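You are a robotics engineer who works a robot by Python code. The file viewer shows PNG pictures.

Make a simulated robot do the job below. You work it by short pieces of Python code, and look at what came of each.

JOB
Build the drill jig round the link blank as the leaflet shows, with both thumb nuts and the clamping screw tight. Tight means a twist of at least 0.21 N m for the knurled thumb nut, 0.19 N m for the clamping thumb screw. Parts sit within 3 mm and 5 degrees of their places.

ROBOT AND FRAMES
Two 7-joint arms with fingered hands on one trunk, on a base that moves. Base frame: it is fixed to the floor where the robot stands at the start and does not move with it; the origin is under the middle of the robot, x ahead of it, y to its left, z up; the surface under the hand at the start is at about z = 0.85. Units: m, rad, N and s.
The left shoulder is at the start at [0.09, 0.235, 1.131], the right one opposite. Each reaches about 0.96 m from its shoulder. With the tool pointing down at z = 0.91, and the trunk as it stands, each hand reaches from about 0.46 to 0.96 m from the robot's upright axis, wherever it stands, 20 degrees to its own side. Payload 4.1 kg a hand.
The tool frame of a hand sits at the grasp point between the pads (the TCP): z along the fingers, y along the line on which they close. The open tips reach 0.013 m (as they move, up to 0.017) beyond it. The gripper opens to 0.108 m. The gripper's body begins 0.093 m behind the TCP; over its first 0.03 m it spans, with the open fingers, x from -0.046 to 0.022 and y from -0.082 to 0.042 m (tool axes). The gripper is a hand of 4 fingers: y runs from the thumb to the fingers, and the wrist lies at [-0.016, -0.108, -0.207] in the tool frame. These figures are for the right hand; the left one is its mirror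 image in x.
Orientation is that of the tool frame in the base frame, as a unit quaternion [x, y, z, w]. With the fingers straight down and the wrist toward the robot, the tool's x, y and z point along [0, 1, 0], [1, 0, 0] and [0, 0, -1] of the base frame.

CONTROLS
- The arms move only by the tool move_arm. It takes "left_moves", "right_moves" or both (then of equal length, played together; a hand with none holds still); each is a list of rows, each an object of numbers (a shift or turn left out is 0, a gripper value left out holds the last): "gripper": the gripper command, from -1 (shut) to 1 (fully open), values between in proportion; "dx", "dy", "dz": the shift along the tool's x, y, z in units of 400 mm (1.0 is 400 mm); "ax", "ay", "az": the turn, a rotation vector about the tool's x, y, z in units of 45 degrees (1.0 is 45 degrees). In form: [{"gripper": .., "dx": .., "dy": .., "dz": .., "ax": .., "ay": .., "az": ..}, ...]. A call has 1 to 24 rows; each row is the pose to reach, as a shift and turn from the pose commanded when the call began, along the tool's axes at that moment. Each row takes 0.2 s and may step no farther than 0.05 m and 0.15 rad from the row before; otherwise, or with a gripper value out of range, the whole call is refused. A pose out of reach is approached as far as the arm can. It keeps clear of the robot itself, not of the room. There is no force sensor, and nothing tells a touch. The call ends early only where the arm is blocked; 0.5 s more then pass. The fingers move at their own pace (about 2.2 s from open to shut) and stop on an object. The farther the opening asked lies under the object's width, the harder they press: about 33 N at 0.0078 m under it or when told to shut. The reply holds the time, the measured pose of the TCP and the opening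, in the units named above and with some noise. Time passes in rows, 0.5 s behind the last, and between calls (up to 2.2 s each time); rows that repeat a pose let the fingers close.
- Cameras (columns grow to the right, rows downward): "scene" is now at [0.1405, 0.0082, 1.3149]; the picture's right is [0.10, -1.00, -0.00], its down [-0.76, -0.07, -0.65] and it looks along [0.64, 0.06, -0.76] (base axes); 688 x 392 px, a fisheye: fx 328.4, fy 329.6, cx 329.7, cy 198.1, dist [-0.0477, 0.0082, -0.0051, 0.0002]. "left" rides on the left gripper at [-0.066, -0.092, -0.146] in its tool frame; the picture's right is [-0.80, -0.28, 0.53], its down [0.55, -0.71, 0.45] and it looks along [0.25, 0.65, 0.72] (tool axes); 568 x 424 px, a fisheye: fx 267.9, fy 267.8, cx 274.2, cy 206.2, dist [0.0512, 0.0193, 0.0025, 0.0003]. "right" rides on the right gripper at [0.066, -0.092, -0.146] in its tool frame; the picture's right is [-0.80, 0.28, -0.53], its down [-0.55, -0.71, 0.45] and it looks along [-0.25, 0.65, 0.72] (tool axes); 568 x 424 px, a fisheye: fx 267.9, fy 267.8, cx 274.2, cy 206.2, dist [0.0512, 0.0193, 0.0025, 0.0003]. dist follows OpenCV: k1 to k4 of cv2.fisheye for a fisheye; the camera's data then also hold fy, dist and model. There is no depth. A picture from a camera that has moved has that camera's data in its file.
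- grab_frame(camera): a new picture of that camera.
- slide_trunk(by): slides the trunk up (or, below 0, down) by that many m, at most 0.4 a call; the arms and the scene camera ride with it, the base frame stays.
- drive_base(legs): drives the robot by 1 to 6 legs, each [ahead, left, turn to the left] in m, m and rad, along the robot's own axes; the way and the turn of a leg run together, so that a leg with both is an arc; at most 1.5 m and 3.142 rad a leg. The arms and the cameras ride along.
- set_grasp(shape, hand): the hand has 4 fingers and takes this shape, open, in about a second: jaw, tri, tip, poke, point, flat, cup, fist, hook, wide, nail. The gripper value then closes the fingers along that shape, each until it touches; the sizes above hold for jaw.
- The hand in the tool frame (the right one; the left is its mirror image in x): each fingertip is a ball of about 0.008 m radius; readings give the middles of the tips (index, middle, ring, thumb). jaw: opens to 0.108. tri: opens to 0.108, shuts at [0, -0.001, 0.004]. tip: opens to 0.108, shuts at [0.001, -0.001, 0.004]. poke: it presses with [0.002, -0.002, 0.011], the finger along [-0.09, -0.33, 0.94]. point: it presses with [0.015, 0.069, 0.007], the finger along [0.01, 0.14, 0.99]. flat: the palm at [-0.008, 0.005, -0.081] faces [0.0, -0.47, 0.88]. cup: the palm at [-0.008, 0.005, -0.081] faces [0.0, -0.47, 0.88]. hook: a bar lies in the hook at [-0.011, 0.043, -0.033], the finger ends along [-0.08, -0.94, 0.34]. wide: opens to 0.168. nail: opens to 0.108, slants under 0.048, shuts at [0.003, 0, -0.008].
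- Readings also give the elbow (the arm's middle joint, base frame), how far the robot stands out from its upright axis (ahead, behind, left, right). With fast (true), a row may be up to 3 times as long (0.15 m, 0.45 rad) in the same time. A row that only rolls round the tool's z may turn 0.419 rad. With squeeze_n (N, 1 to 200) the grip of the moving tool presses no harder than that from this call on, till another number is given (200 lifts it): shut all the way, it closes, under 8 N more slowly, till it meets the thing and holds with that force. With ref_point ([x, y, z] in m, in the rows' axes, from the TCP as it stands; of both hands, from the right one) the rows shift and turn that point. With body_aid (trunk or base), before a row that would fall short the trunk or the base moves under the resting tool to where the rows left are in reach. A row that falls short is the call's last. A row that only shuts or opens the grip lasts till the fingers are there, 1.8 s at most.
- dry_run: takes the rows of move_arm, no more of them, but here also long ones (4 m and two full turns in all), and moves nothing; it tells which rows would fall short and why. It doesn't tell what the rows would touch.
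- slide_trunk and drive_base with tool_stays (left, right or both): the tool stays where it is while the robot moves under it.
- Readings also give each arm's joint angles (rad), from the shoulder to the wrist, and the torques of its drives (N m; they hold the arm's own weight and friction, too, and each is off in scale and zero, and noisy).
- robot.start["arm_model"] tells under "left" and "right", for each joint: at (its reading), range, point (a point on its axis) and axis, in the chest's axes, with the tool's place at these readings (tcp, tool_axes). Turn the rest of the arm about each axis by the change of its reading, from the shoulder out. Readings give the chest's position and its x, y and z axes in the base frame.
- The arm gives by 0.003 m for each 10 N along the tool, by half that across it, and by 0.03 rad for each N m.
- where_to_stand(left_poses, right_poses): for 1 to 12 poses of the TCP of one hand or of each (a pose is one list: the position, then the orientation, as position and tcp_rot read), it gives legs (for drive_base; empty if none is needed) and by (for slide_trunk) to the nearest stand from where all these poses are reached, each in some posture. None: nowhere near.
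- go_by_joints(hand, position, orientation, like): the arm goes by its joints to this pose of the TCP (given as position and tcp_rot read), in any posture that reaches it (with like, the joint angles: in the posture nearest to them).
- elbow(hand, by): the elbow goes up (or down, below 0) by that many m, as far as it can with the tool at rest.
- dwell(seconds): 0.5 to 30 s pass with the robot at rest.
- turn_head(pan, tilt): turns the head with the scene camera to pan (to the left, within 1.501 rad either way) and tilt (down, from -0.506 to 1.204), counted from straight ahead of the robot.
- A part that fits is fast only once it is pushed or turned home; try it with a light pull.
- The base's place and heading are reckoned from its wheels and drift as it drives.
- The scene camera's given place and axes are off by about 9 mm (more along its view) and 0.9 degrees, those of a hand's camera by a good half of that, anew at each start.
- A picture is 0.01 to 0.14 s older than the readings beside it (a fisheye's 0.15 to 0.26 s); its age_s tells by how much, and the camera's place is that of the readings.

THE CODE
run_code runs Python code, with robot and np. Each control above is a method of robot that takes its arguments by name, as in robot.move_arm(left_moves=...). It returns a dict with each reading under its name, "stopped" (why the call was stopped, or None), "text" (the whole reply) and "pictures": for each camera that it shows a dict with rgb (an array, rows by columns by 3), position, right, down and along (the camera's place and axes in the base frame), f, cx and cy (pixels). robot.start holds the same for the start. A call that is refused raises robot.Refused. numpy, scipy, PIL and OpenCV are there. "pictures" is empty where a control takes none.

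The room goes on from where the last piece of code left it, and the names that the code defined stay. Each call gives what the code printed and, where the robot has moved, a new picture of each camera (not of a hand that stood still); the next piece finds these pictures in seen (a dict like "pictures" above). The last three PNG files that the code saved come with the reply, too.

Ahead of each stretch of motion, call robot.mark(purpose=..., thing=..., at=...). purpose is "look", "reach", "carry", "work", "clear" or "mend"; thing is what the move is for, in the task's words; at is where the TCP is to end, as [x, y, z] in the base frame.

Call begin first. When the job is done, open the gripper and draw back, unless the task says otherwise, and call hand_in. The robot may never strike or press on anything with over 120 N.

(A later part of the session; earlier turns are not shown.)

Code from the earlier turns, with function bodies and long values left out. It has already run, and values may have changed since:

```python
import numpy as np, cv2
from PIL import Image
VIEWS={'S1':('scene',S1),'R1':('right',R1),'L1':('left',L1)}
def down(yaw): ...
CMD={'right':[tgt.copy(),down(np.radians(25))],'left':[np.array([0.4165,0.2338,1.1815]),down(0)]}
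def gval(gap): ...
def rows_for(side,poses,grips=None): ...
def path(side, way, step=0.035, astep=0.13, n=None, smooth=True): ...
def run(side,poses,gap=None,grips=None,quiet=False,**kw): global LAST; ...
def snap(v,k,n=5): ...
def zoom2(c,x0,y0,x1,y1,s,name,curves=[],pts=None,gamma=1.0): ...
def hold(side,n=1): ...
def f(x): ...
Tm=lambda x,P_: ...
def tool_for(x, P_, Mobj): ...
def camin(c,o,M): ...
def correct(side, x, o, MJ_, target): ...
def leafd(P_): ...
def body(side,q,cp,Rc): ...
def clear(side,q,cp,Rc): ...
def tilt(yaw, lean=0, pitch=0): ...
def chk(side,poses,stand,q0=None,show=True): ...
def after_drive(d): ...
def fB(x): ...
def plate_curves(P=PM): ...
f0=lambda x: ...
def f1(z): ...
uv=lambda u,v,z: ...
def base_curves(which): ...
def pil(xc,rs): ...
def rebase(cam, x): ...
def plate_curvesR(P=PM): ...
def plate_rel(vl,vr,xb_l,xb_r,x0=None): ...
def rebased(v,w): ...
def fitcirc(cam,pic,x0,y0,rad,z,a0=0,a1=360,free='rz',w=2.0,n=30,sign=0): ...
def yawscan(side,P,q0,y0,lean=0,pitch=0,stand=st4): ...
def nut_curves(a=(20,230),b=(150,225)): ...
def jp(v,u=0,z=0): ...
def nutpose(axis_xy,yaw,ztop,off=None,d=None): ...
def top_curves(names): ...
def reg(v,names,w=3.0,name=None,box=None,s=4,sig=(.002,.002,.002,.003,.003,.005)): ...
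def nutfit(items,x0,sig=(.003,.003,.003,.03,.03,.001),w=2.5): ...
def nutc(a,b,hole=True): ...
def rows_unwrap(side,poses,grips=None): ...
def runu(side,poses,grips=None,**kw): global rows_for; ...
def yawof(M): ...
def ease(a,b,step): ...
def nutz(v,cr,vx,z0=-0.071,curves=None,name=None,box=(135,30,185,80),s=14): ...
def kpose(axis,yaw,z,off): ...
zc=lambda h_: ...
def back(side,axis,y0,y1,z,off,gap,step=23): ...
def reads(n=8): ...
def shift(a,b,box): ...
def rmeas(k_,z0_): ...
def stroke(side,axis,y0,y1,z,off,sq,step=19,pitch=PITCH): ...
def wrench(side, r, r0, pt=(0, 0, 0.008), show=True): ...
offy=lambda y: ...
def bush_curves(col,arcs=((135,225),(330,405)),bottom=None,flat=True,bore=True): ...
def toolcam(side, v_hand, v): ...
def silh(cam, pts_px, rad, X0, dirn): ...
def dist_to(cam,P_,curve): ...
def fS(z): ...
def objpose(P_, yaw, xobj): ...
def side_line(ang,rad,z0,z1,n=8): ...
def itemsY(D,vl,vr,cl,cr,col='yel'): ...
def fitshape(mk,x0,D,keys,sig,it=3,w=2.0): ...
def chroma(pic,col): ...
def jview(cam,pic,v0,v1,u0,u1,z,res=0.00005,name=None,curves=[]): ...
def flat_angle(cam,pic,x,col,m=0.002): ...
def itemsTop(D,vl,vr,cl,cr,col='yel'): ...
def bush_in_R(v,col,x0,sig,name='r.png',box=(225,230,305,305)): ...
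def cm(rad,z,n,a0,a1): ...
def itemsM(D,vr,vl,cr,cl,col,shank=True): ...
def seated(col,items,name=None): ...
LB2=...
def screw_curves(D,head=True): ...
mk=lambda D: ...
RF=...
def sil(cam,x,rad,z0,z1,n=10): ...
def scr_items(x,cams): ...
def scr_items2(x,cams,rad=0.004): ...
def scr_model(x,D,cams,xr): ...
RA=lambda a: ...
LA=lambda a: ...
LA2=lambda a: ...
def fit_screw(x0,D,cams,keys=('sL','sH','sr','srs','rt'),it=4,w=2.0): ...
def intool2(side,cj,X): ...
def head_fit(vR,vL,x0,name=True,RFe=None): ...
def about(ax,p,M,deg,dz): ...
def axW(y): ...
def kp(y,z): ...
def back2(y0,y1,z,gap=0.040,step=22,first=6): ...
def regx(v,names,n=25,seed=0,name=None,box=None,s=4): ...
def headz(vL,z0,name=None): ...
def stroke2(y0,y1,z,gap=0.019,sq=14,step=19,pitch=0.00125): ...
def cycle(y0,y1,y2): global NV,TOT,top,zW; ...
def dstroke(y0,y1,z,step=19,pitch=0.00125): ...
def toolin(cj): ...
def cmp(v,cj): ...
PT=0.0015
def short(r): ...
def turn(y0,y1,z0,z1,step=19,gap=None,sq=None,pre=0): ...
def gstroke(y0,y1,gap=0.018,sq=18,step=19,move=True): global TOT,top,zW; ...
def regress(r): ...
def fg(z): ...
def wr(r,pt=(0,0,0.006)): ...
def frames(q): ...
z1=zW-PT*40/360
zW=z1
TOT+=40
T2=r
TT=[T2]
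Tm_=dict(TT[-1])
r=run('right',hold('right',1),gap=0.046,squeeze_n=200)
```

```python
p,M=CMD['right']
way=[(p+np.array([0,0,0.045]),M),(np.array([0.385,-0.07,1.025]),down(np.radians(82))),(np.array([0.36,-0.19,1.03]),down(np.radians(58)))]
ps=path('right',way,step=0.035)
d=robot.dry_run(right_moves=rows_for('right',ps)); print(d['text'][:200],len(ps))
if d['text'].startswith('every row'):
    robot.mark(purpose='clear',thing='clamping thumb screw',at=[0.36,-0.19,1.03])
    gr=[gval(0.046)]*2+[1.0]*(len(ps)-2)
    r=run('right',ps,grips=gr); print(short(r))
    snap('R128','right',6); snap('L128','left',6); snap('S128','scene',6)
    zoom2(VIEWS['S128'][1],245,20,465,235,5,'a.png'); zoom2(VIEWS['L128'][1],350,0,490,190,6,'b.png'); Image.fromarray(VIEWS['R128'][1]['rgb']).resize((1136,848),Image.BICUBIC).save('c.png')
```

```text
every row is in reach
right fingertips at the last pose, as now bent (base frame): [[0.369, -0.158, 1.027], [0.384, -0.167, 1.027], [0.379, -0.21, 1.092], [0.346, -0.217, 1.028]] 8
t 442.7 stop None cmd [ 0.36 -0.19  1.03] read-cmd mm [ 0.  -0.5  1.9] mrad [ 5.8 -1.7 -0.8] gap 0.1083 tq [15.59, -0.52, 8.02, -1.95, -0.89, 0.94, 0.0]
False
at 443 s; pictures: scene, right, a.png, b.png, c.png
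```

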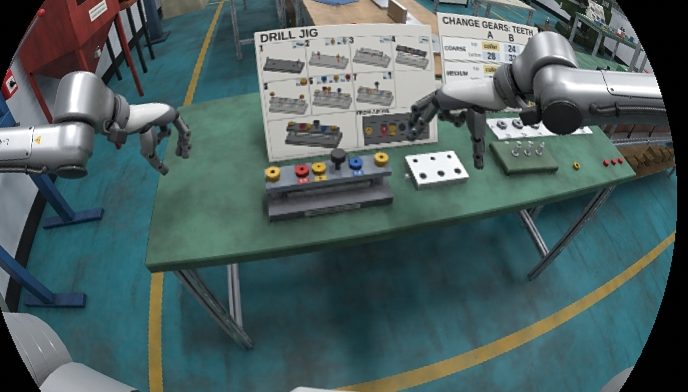

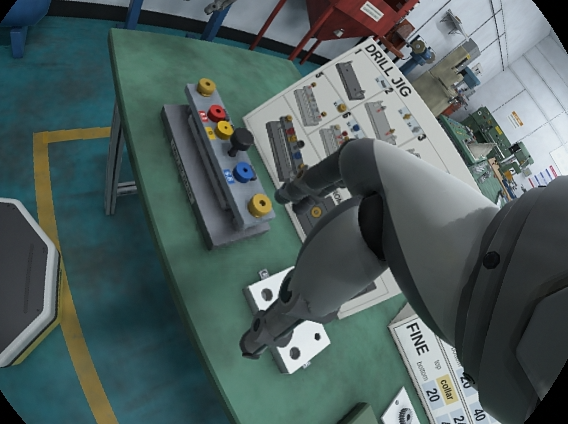

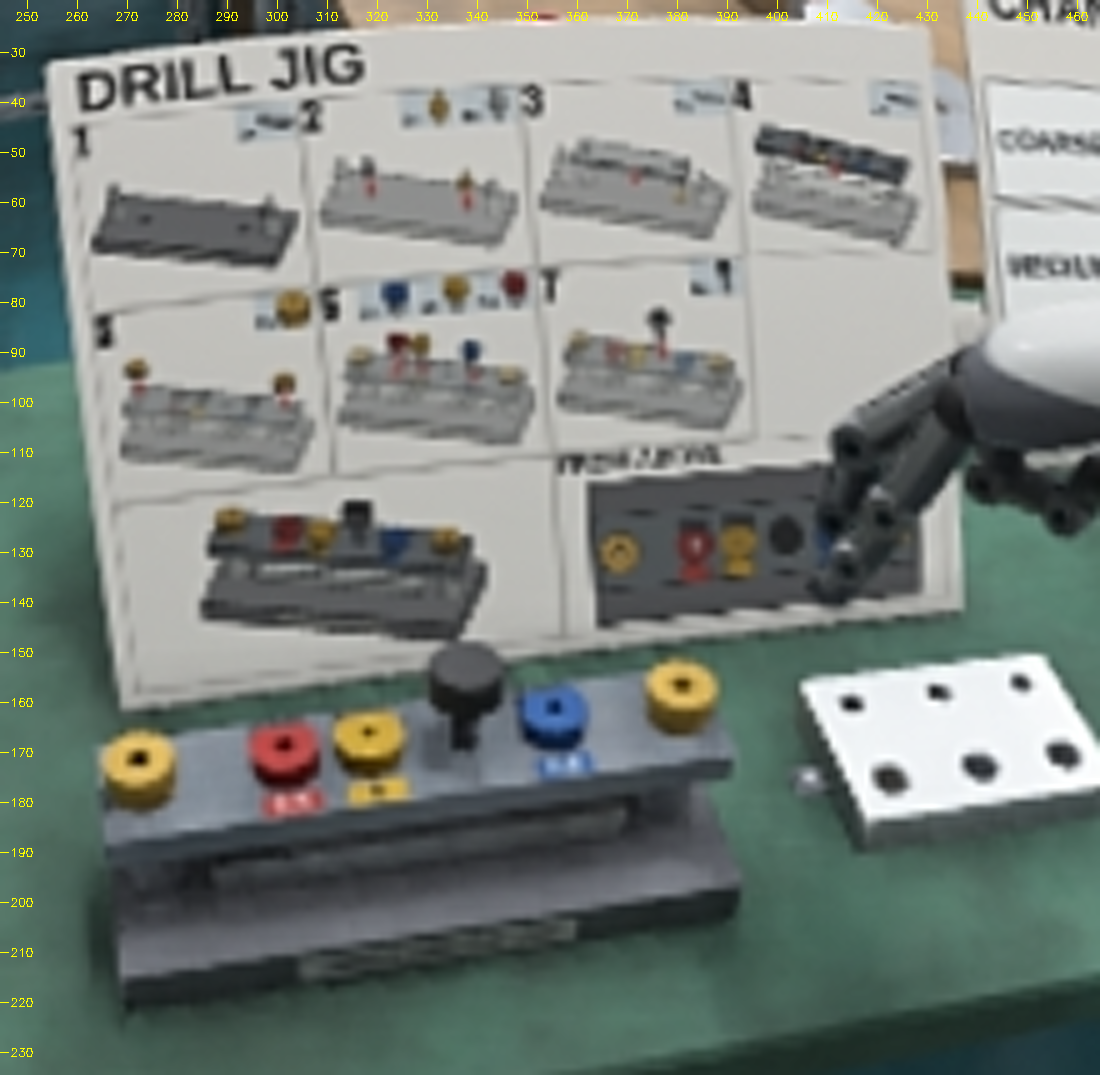

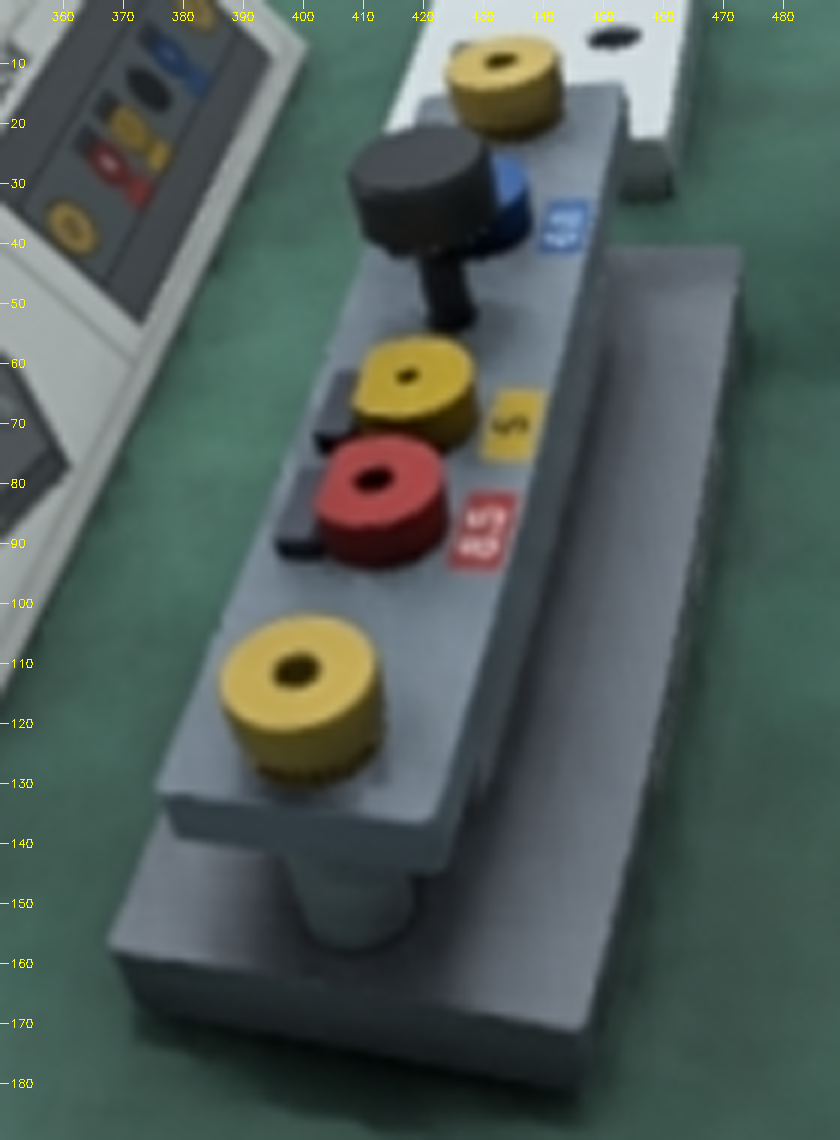

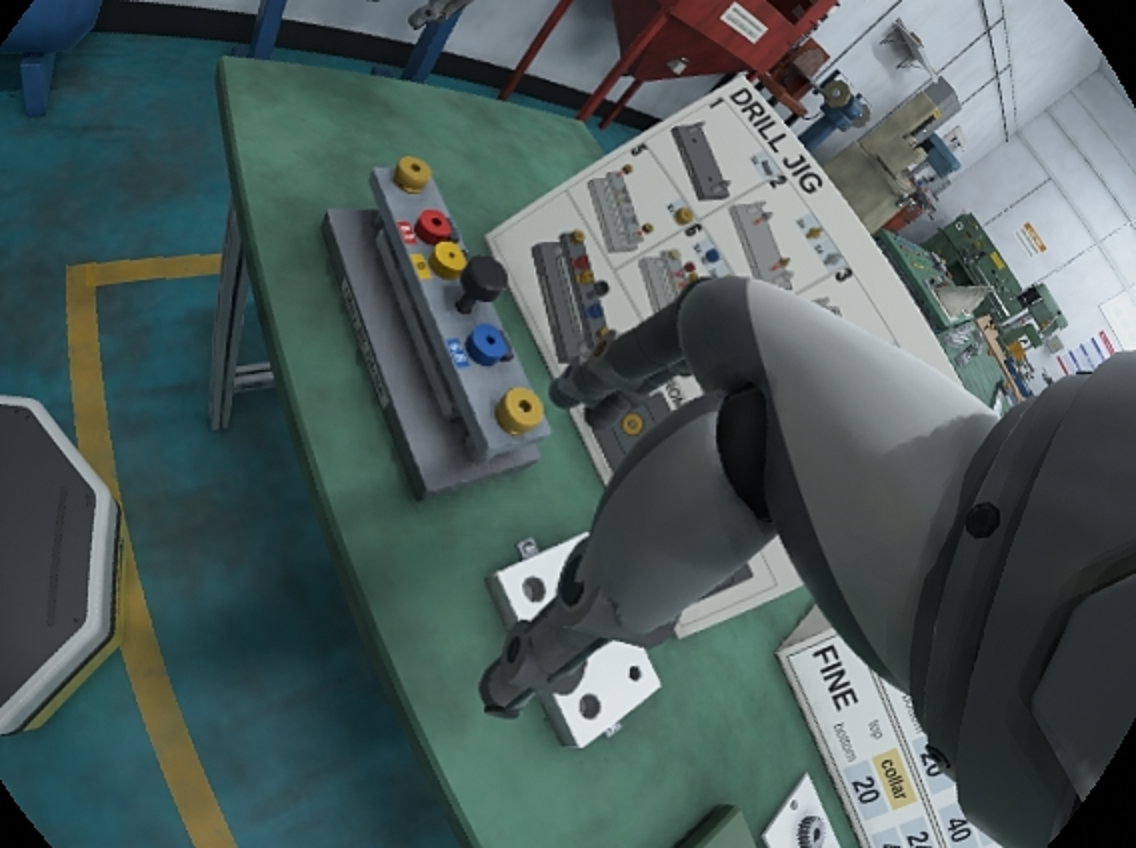

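```python
xz=headz('L128',-0.0893)
cl=reg('L128',LB2)
for col in('red','yel'):
    try: seated(col,[('L128',cl)])
    except Exception as e: print(col,e)
cr=regx('R124',RF); 
try: seated('blu',[('R124',cr)])
except Exception as e: print(e)
Image.fromarray(robot.start['pictures']['scene']['rgb']).resize((1376,784),Image.BICUBIC).save('a.png')
Image.fromarray(VIEWS['S128'][1]['rgb']).resize((1376,784),Image.BICUBIC).save('b.png')
zoom2(VIEWS['R128'][1],150,70,300,260,6,'c.png',gamma=0.6)
```

```text
L128 reg [ 2.8 -2.2  0.1  2.3  2.8  3.7] 0.25
L128 top [-19.11   0.1  -89.56] 0.36
L128 reg [ 2.8 -2.2  0.1  2.3  2.8  3.7] 0.25
pose [ 49.6  -0.1 -61.4  -0.9 -13.   38. ] sd [ 0.9  0.4  0.7 12.8 10.8 33.1] {} rms 0.36
red flat (np.float64(1.3883102185106286), np.float64(0.32627500712220475))
pose [ 17.9   0.2 -61.6  -1.7 -18.6 -15.8] sd [ 0.9  0.3  0.6 12.6 10.5 29.2] {} rms 0.17
yel flat (np.float64(-1.4131538827917804), np.float64(0.3214053197301995))
R124 regx [ -3.6  -1.8   0.    5.3 -10.9 -14.9] 0.38 0.65
pose [-53.4  -0.2 -61.3 -11.6  -2.4 -17.7] sd [ 0.3  0.4  1.  15.4 14.8 18. ] {} rms 0.28
blu flat (np.float64(-1.7122962193110636), np.float64(0.16993088687756425))
at 443 s; pictures: a.png, b.png, c.png
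```

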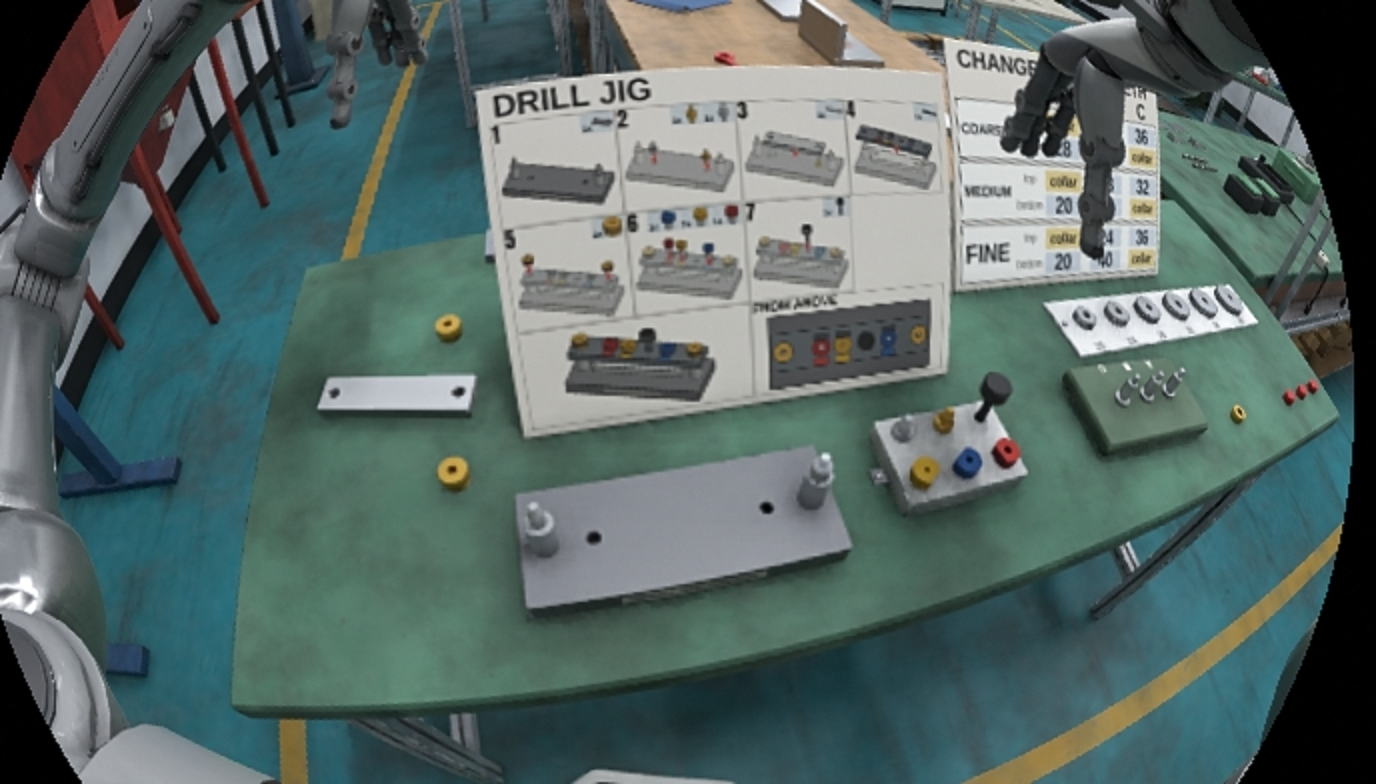

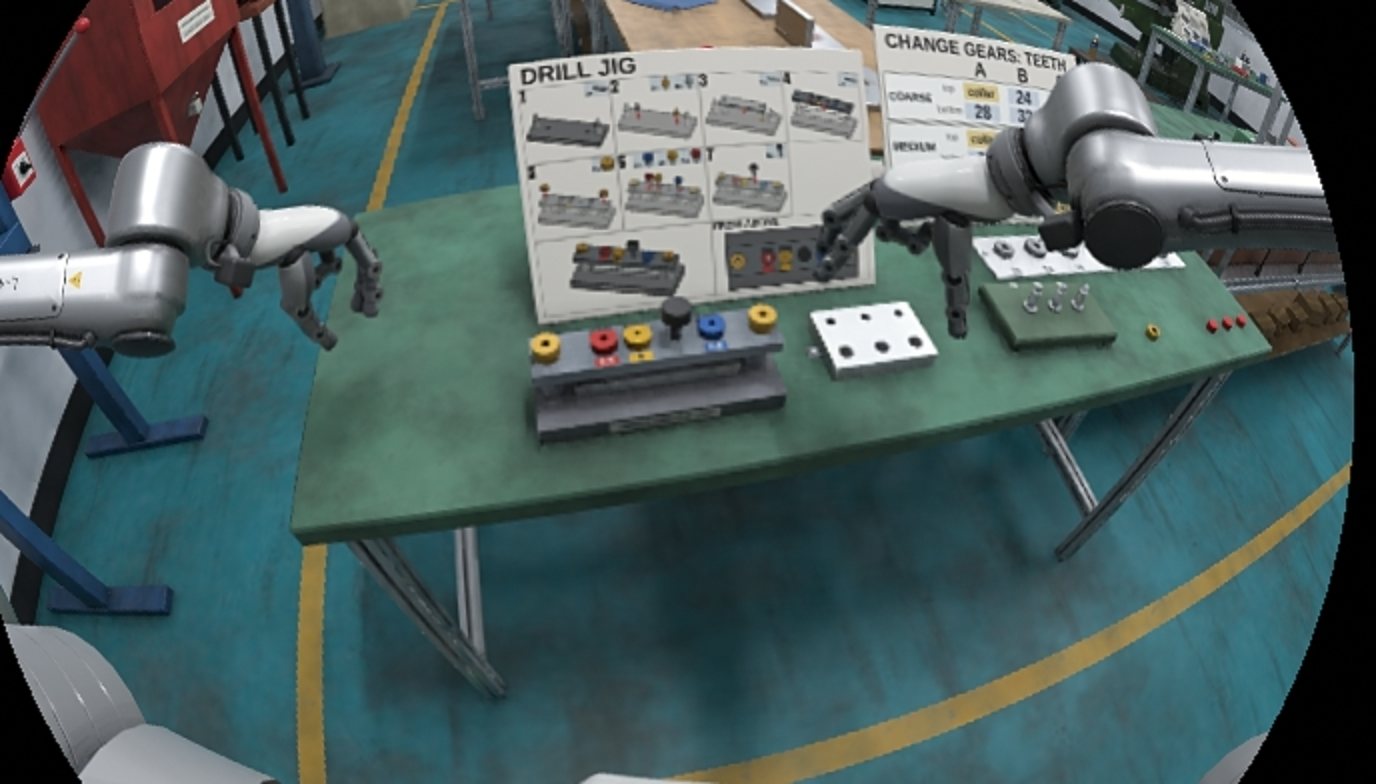

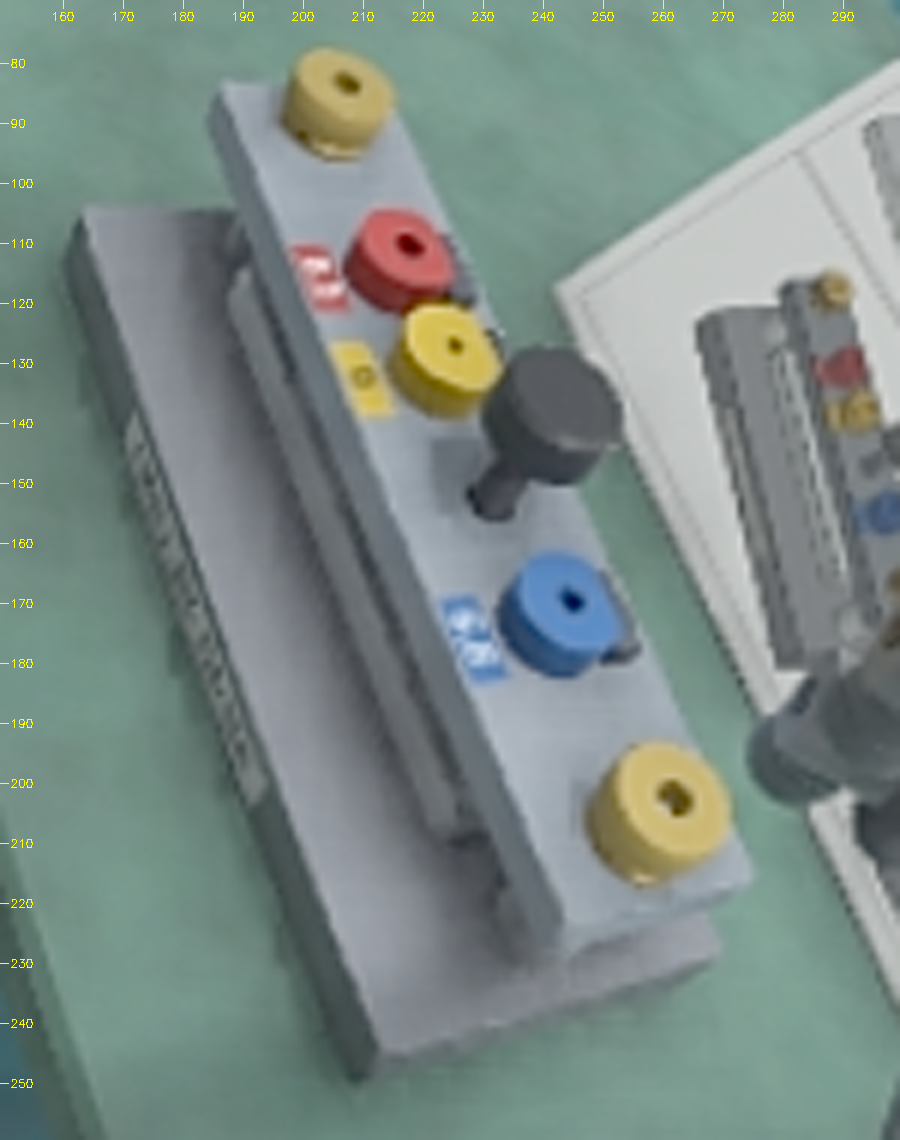

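Request:
hand_in()

```text
Handed in.
```

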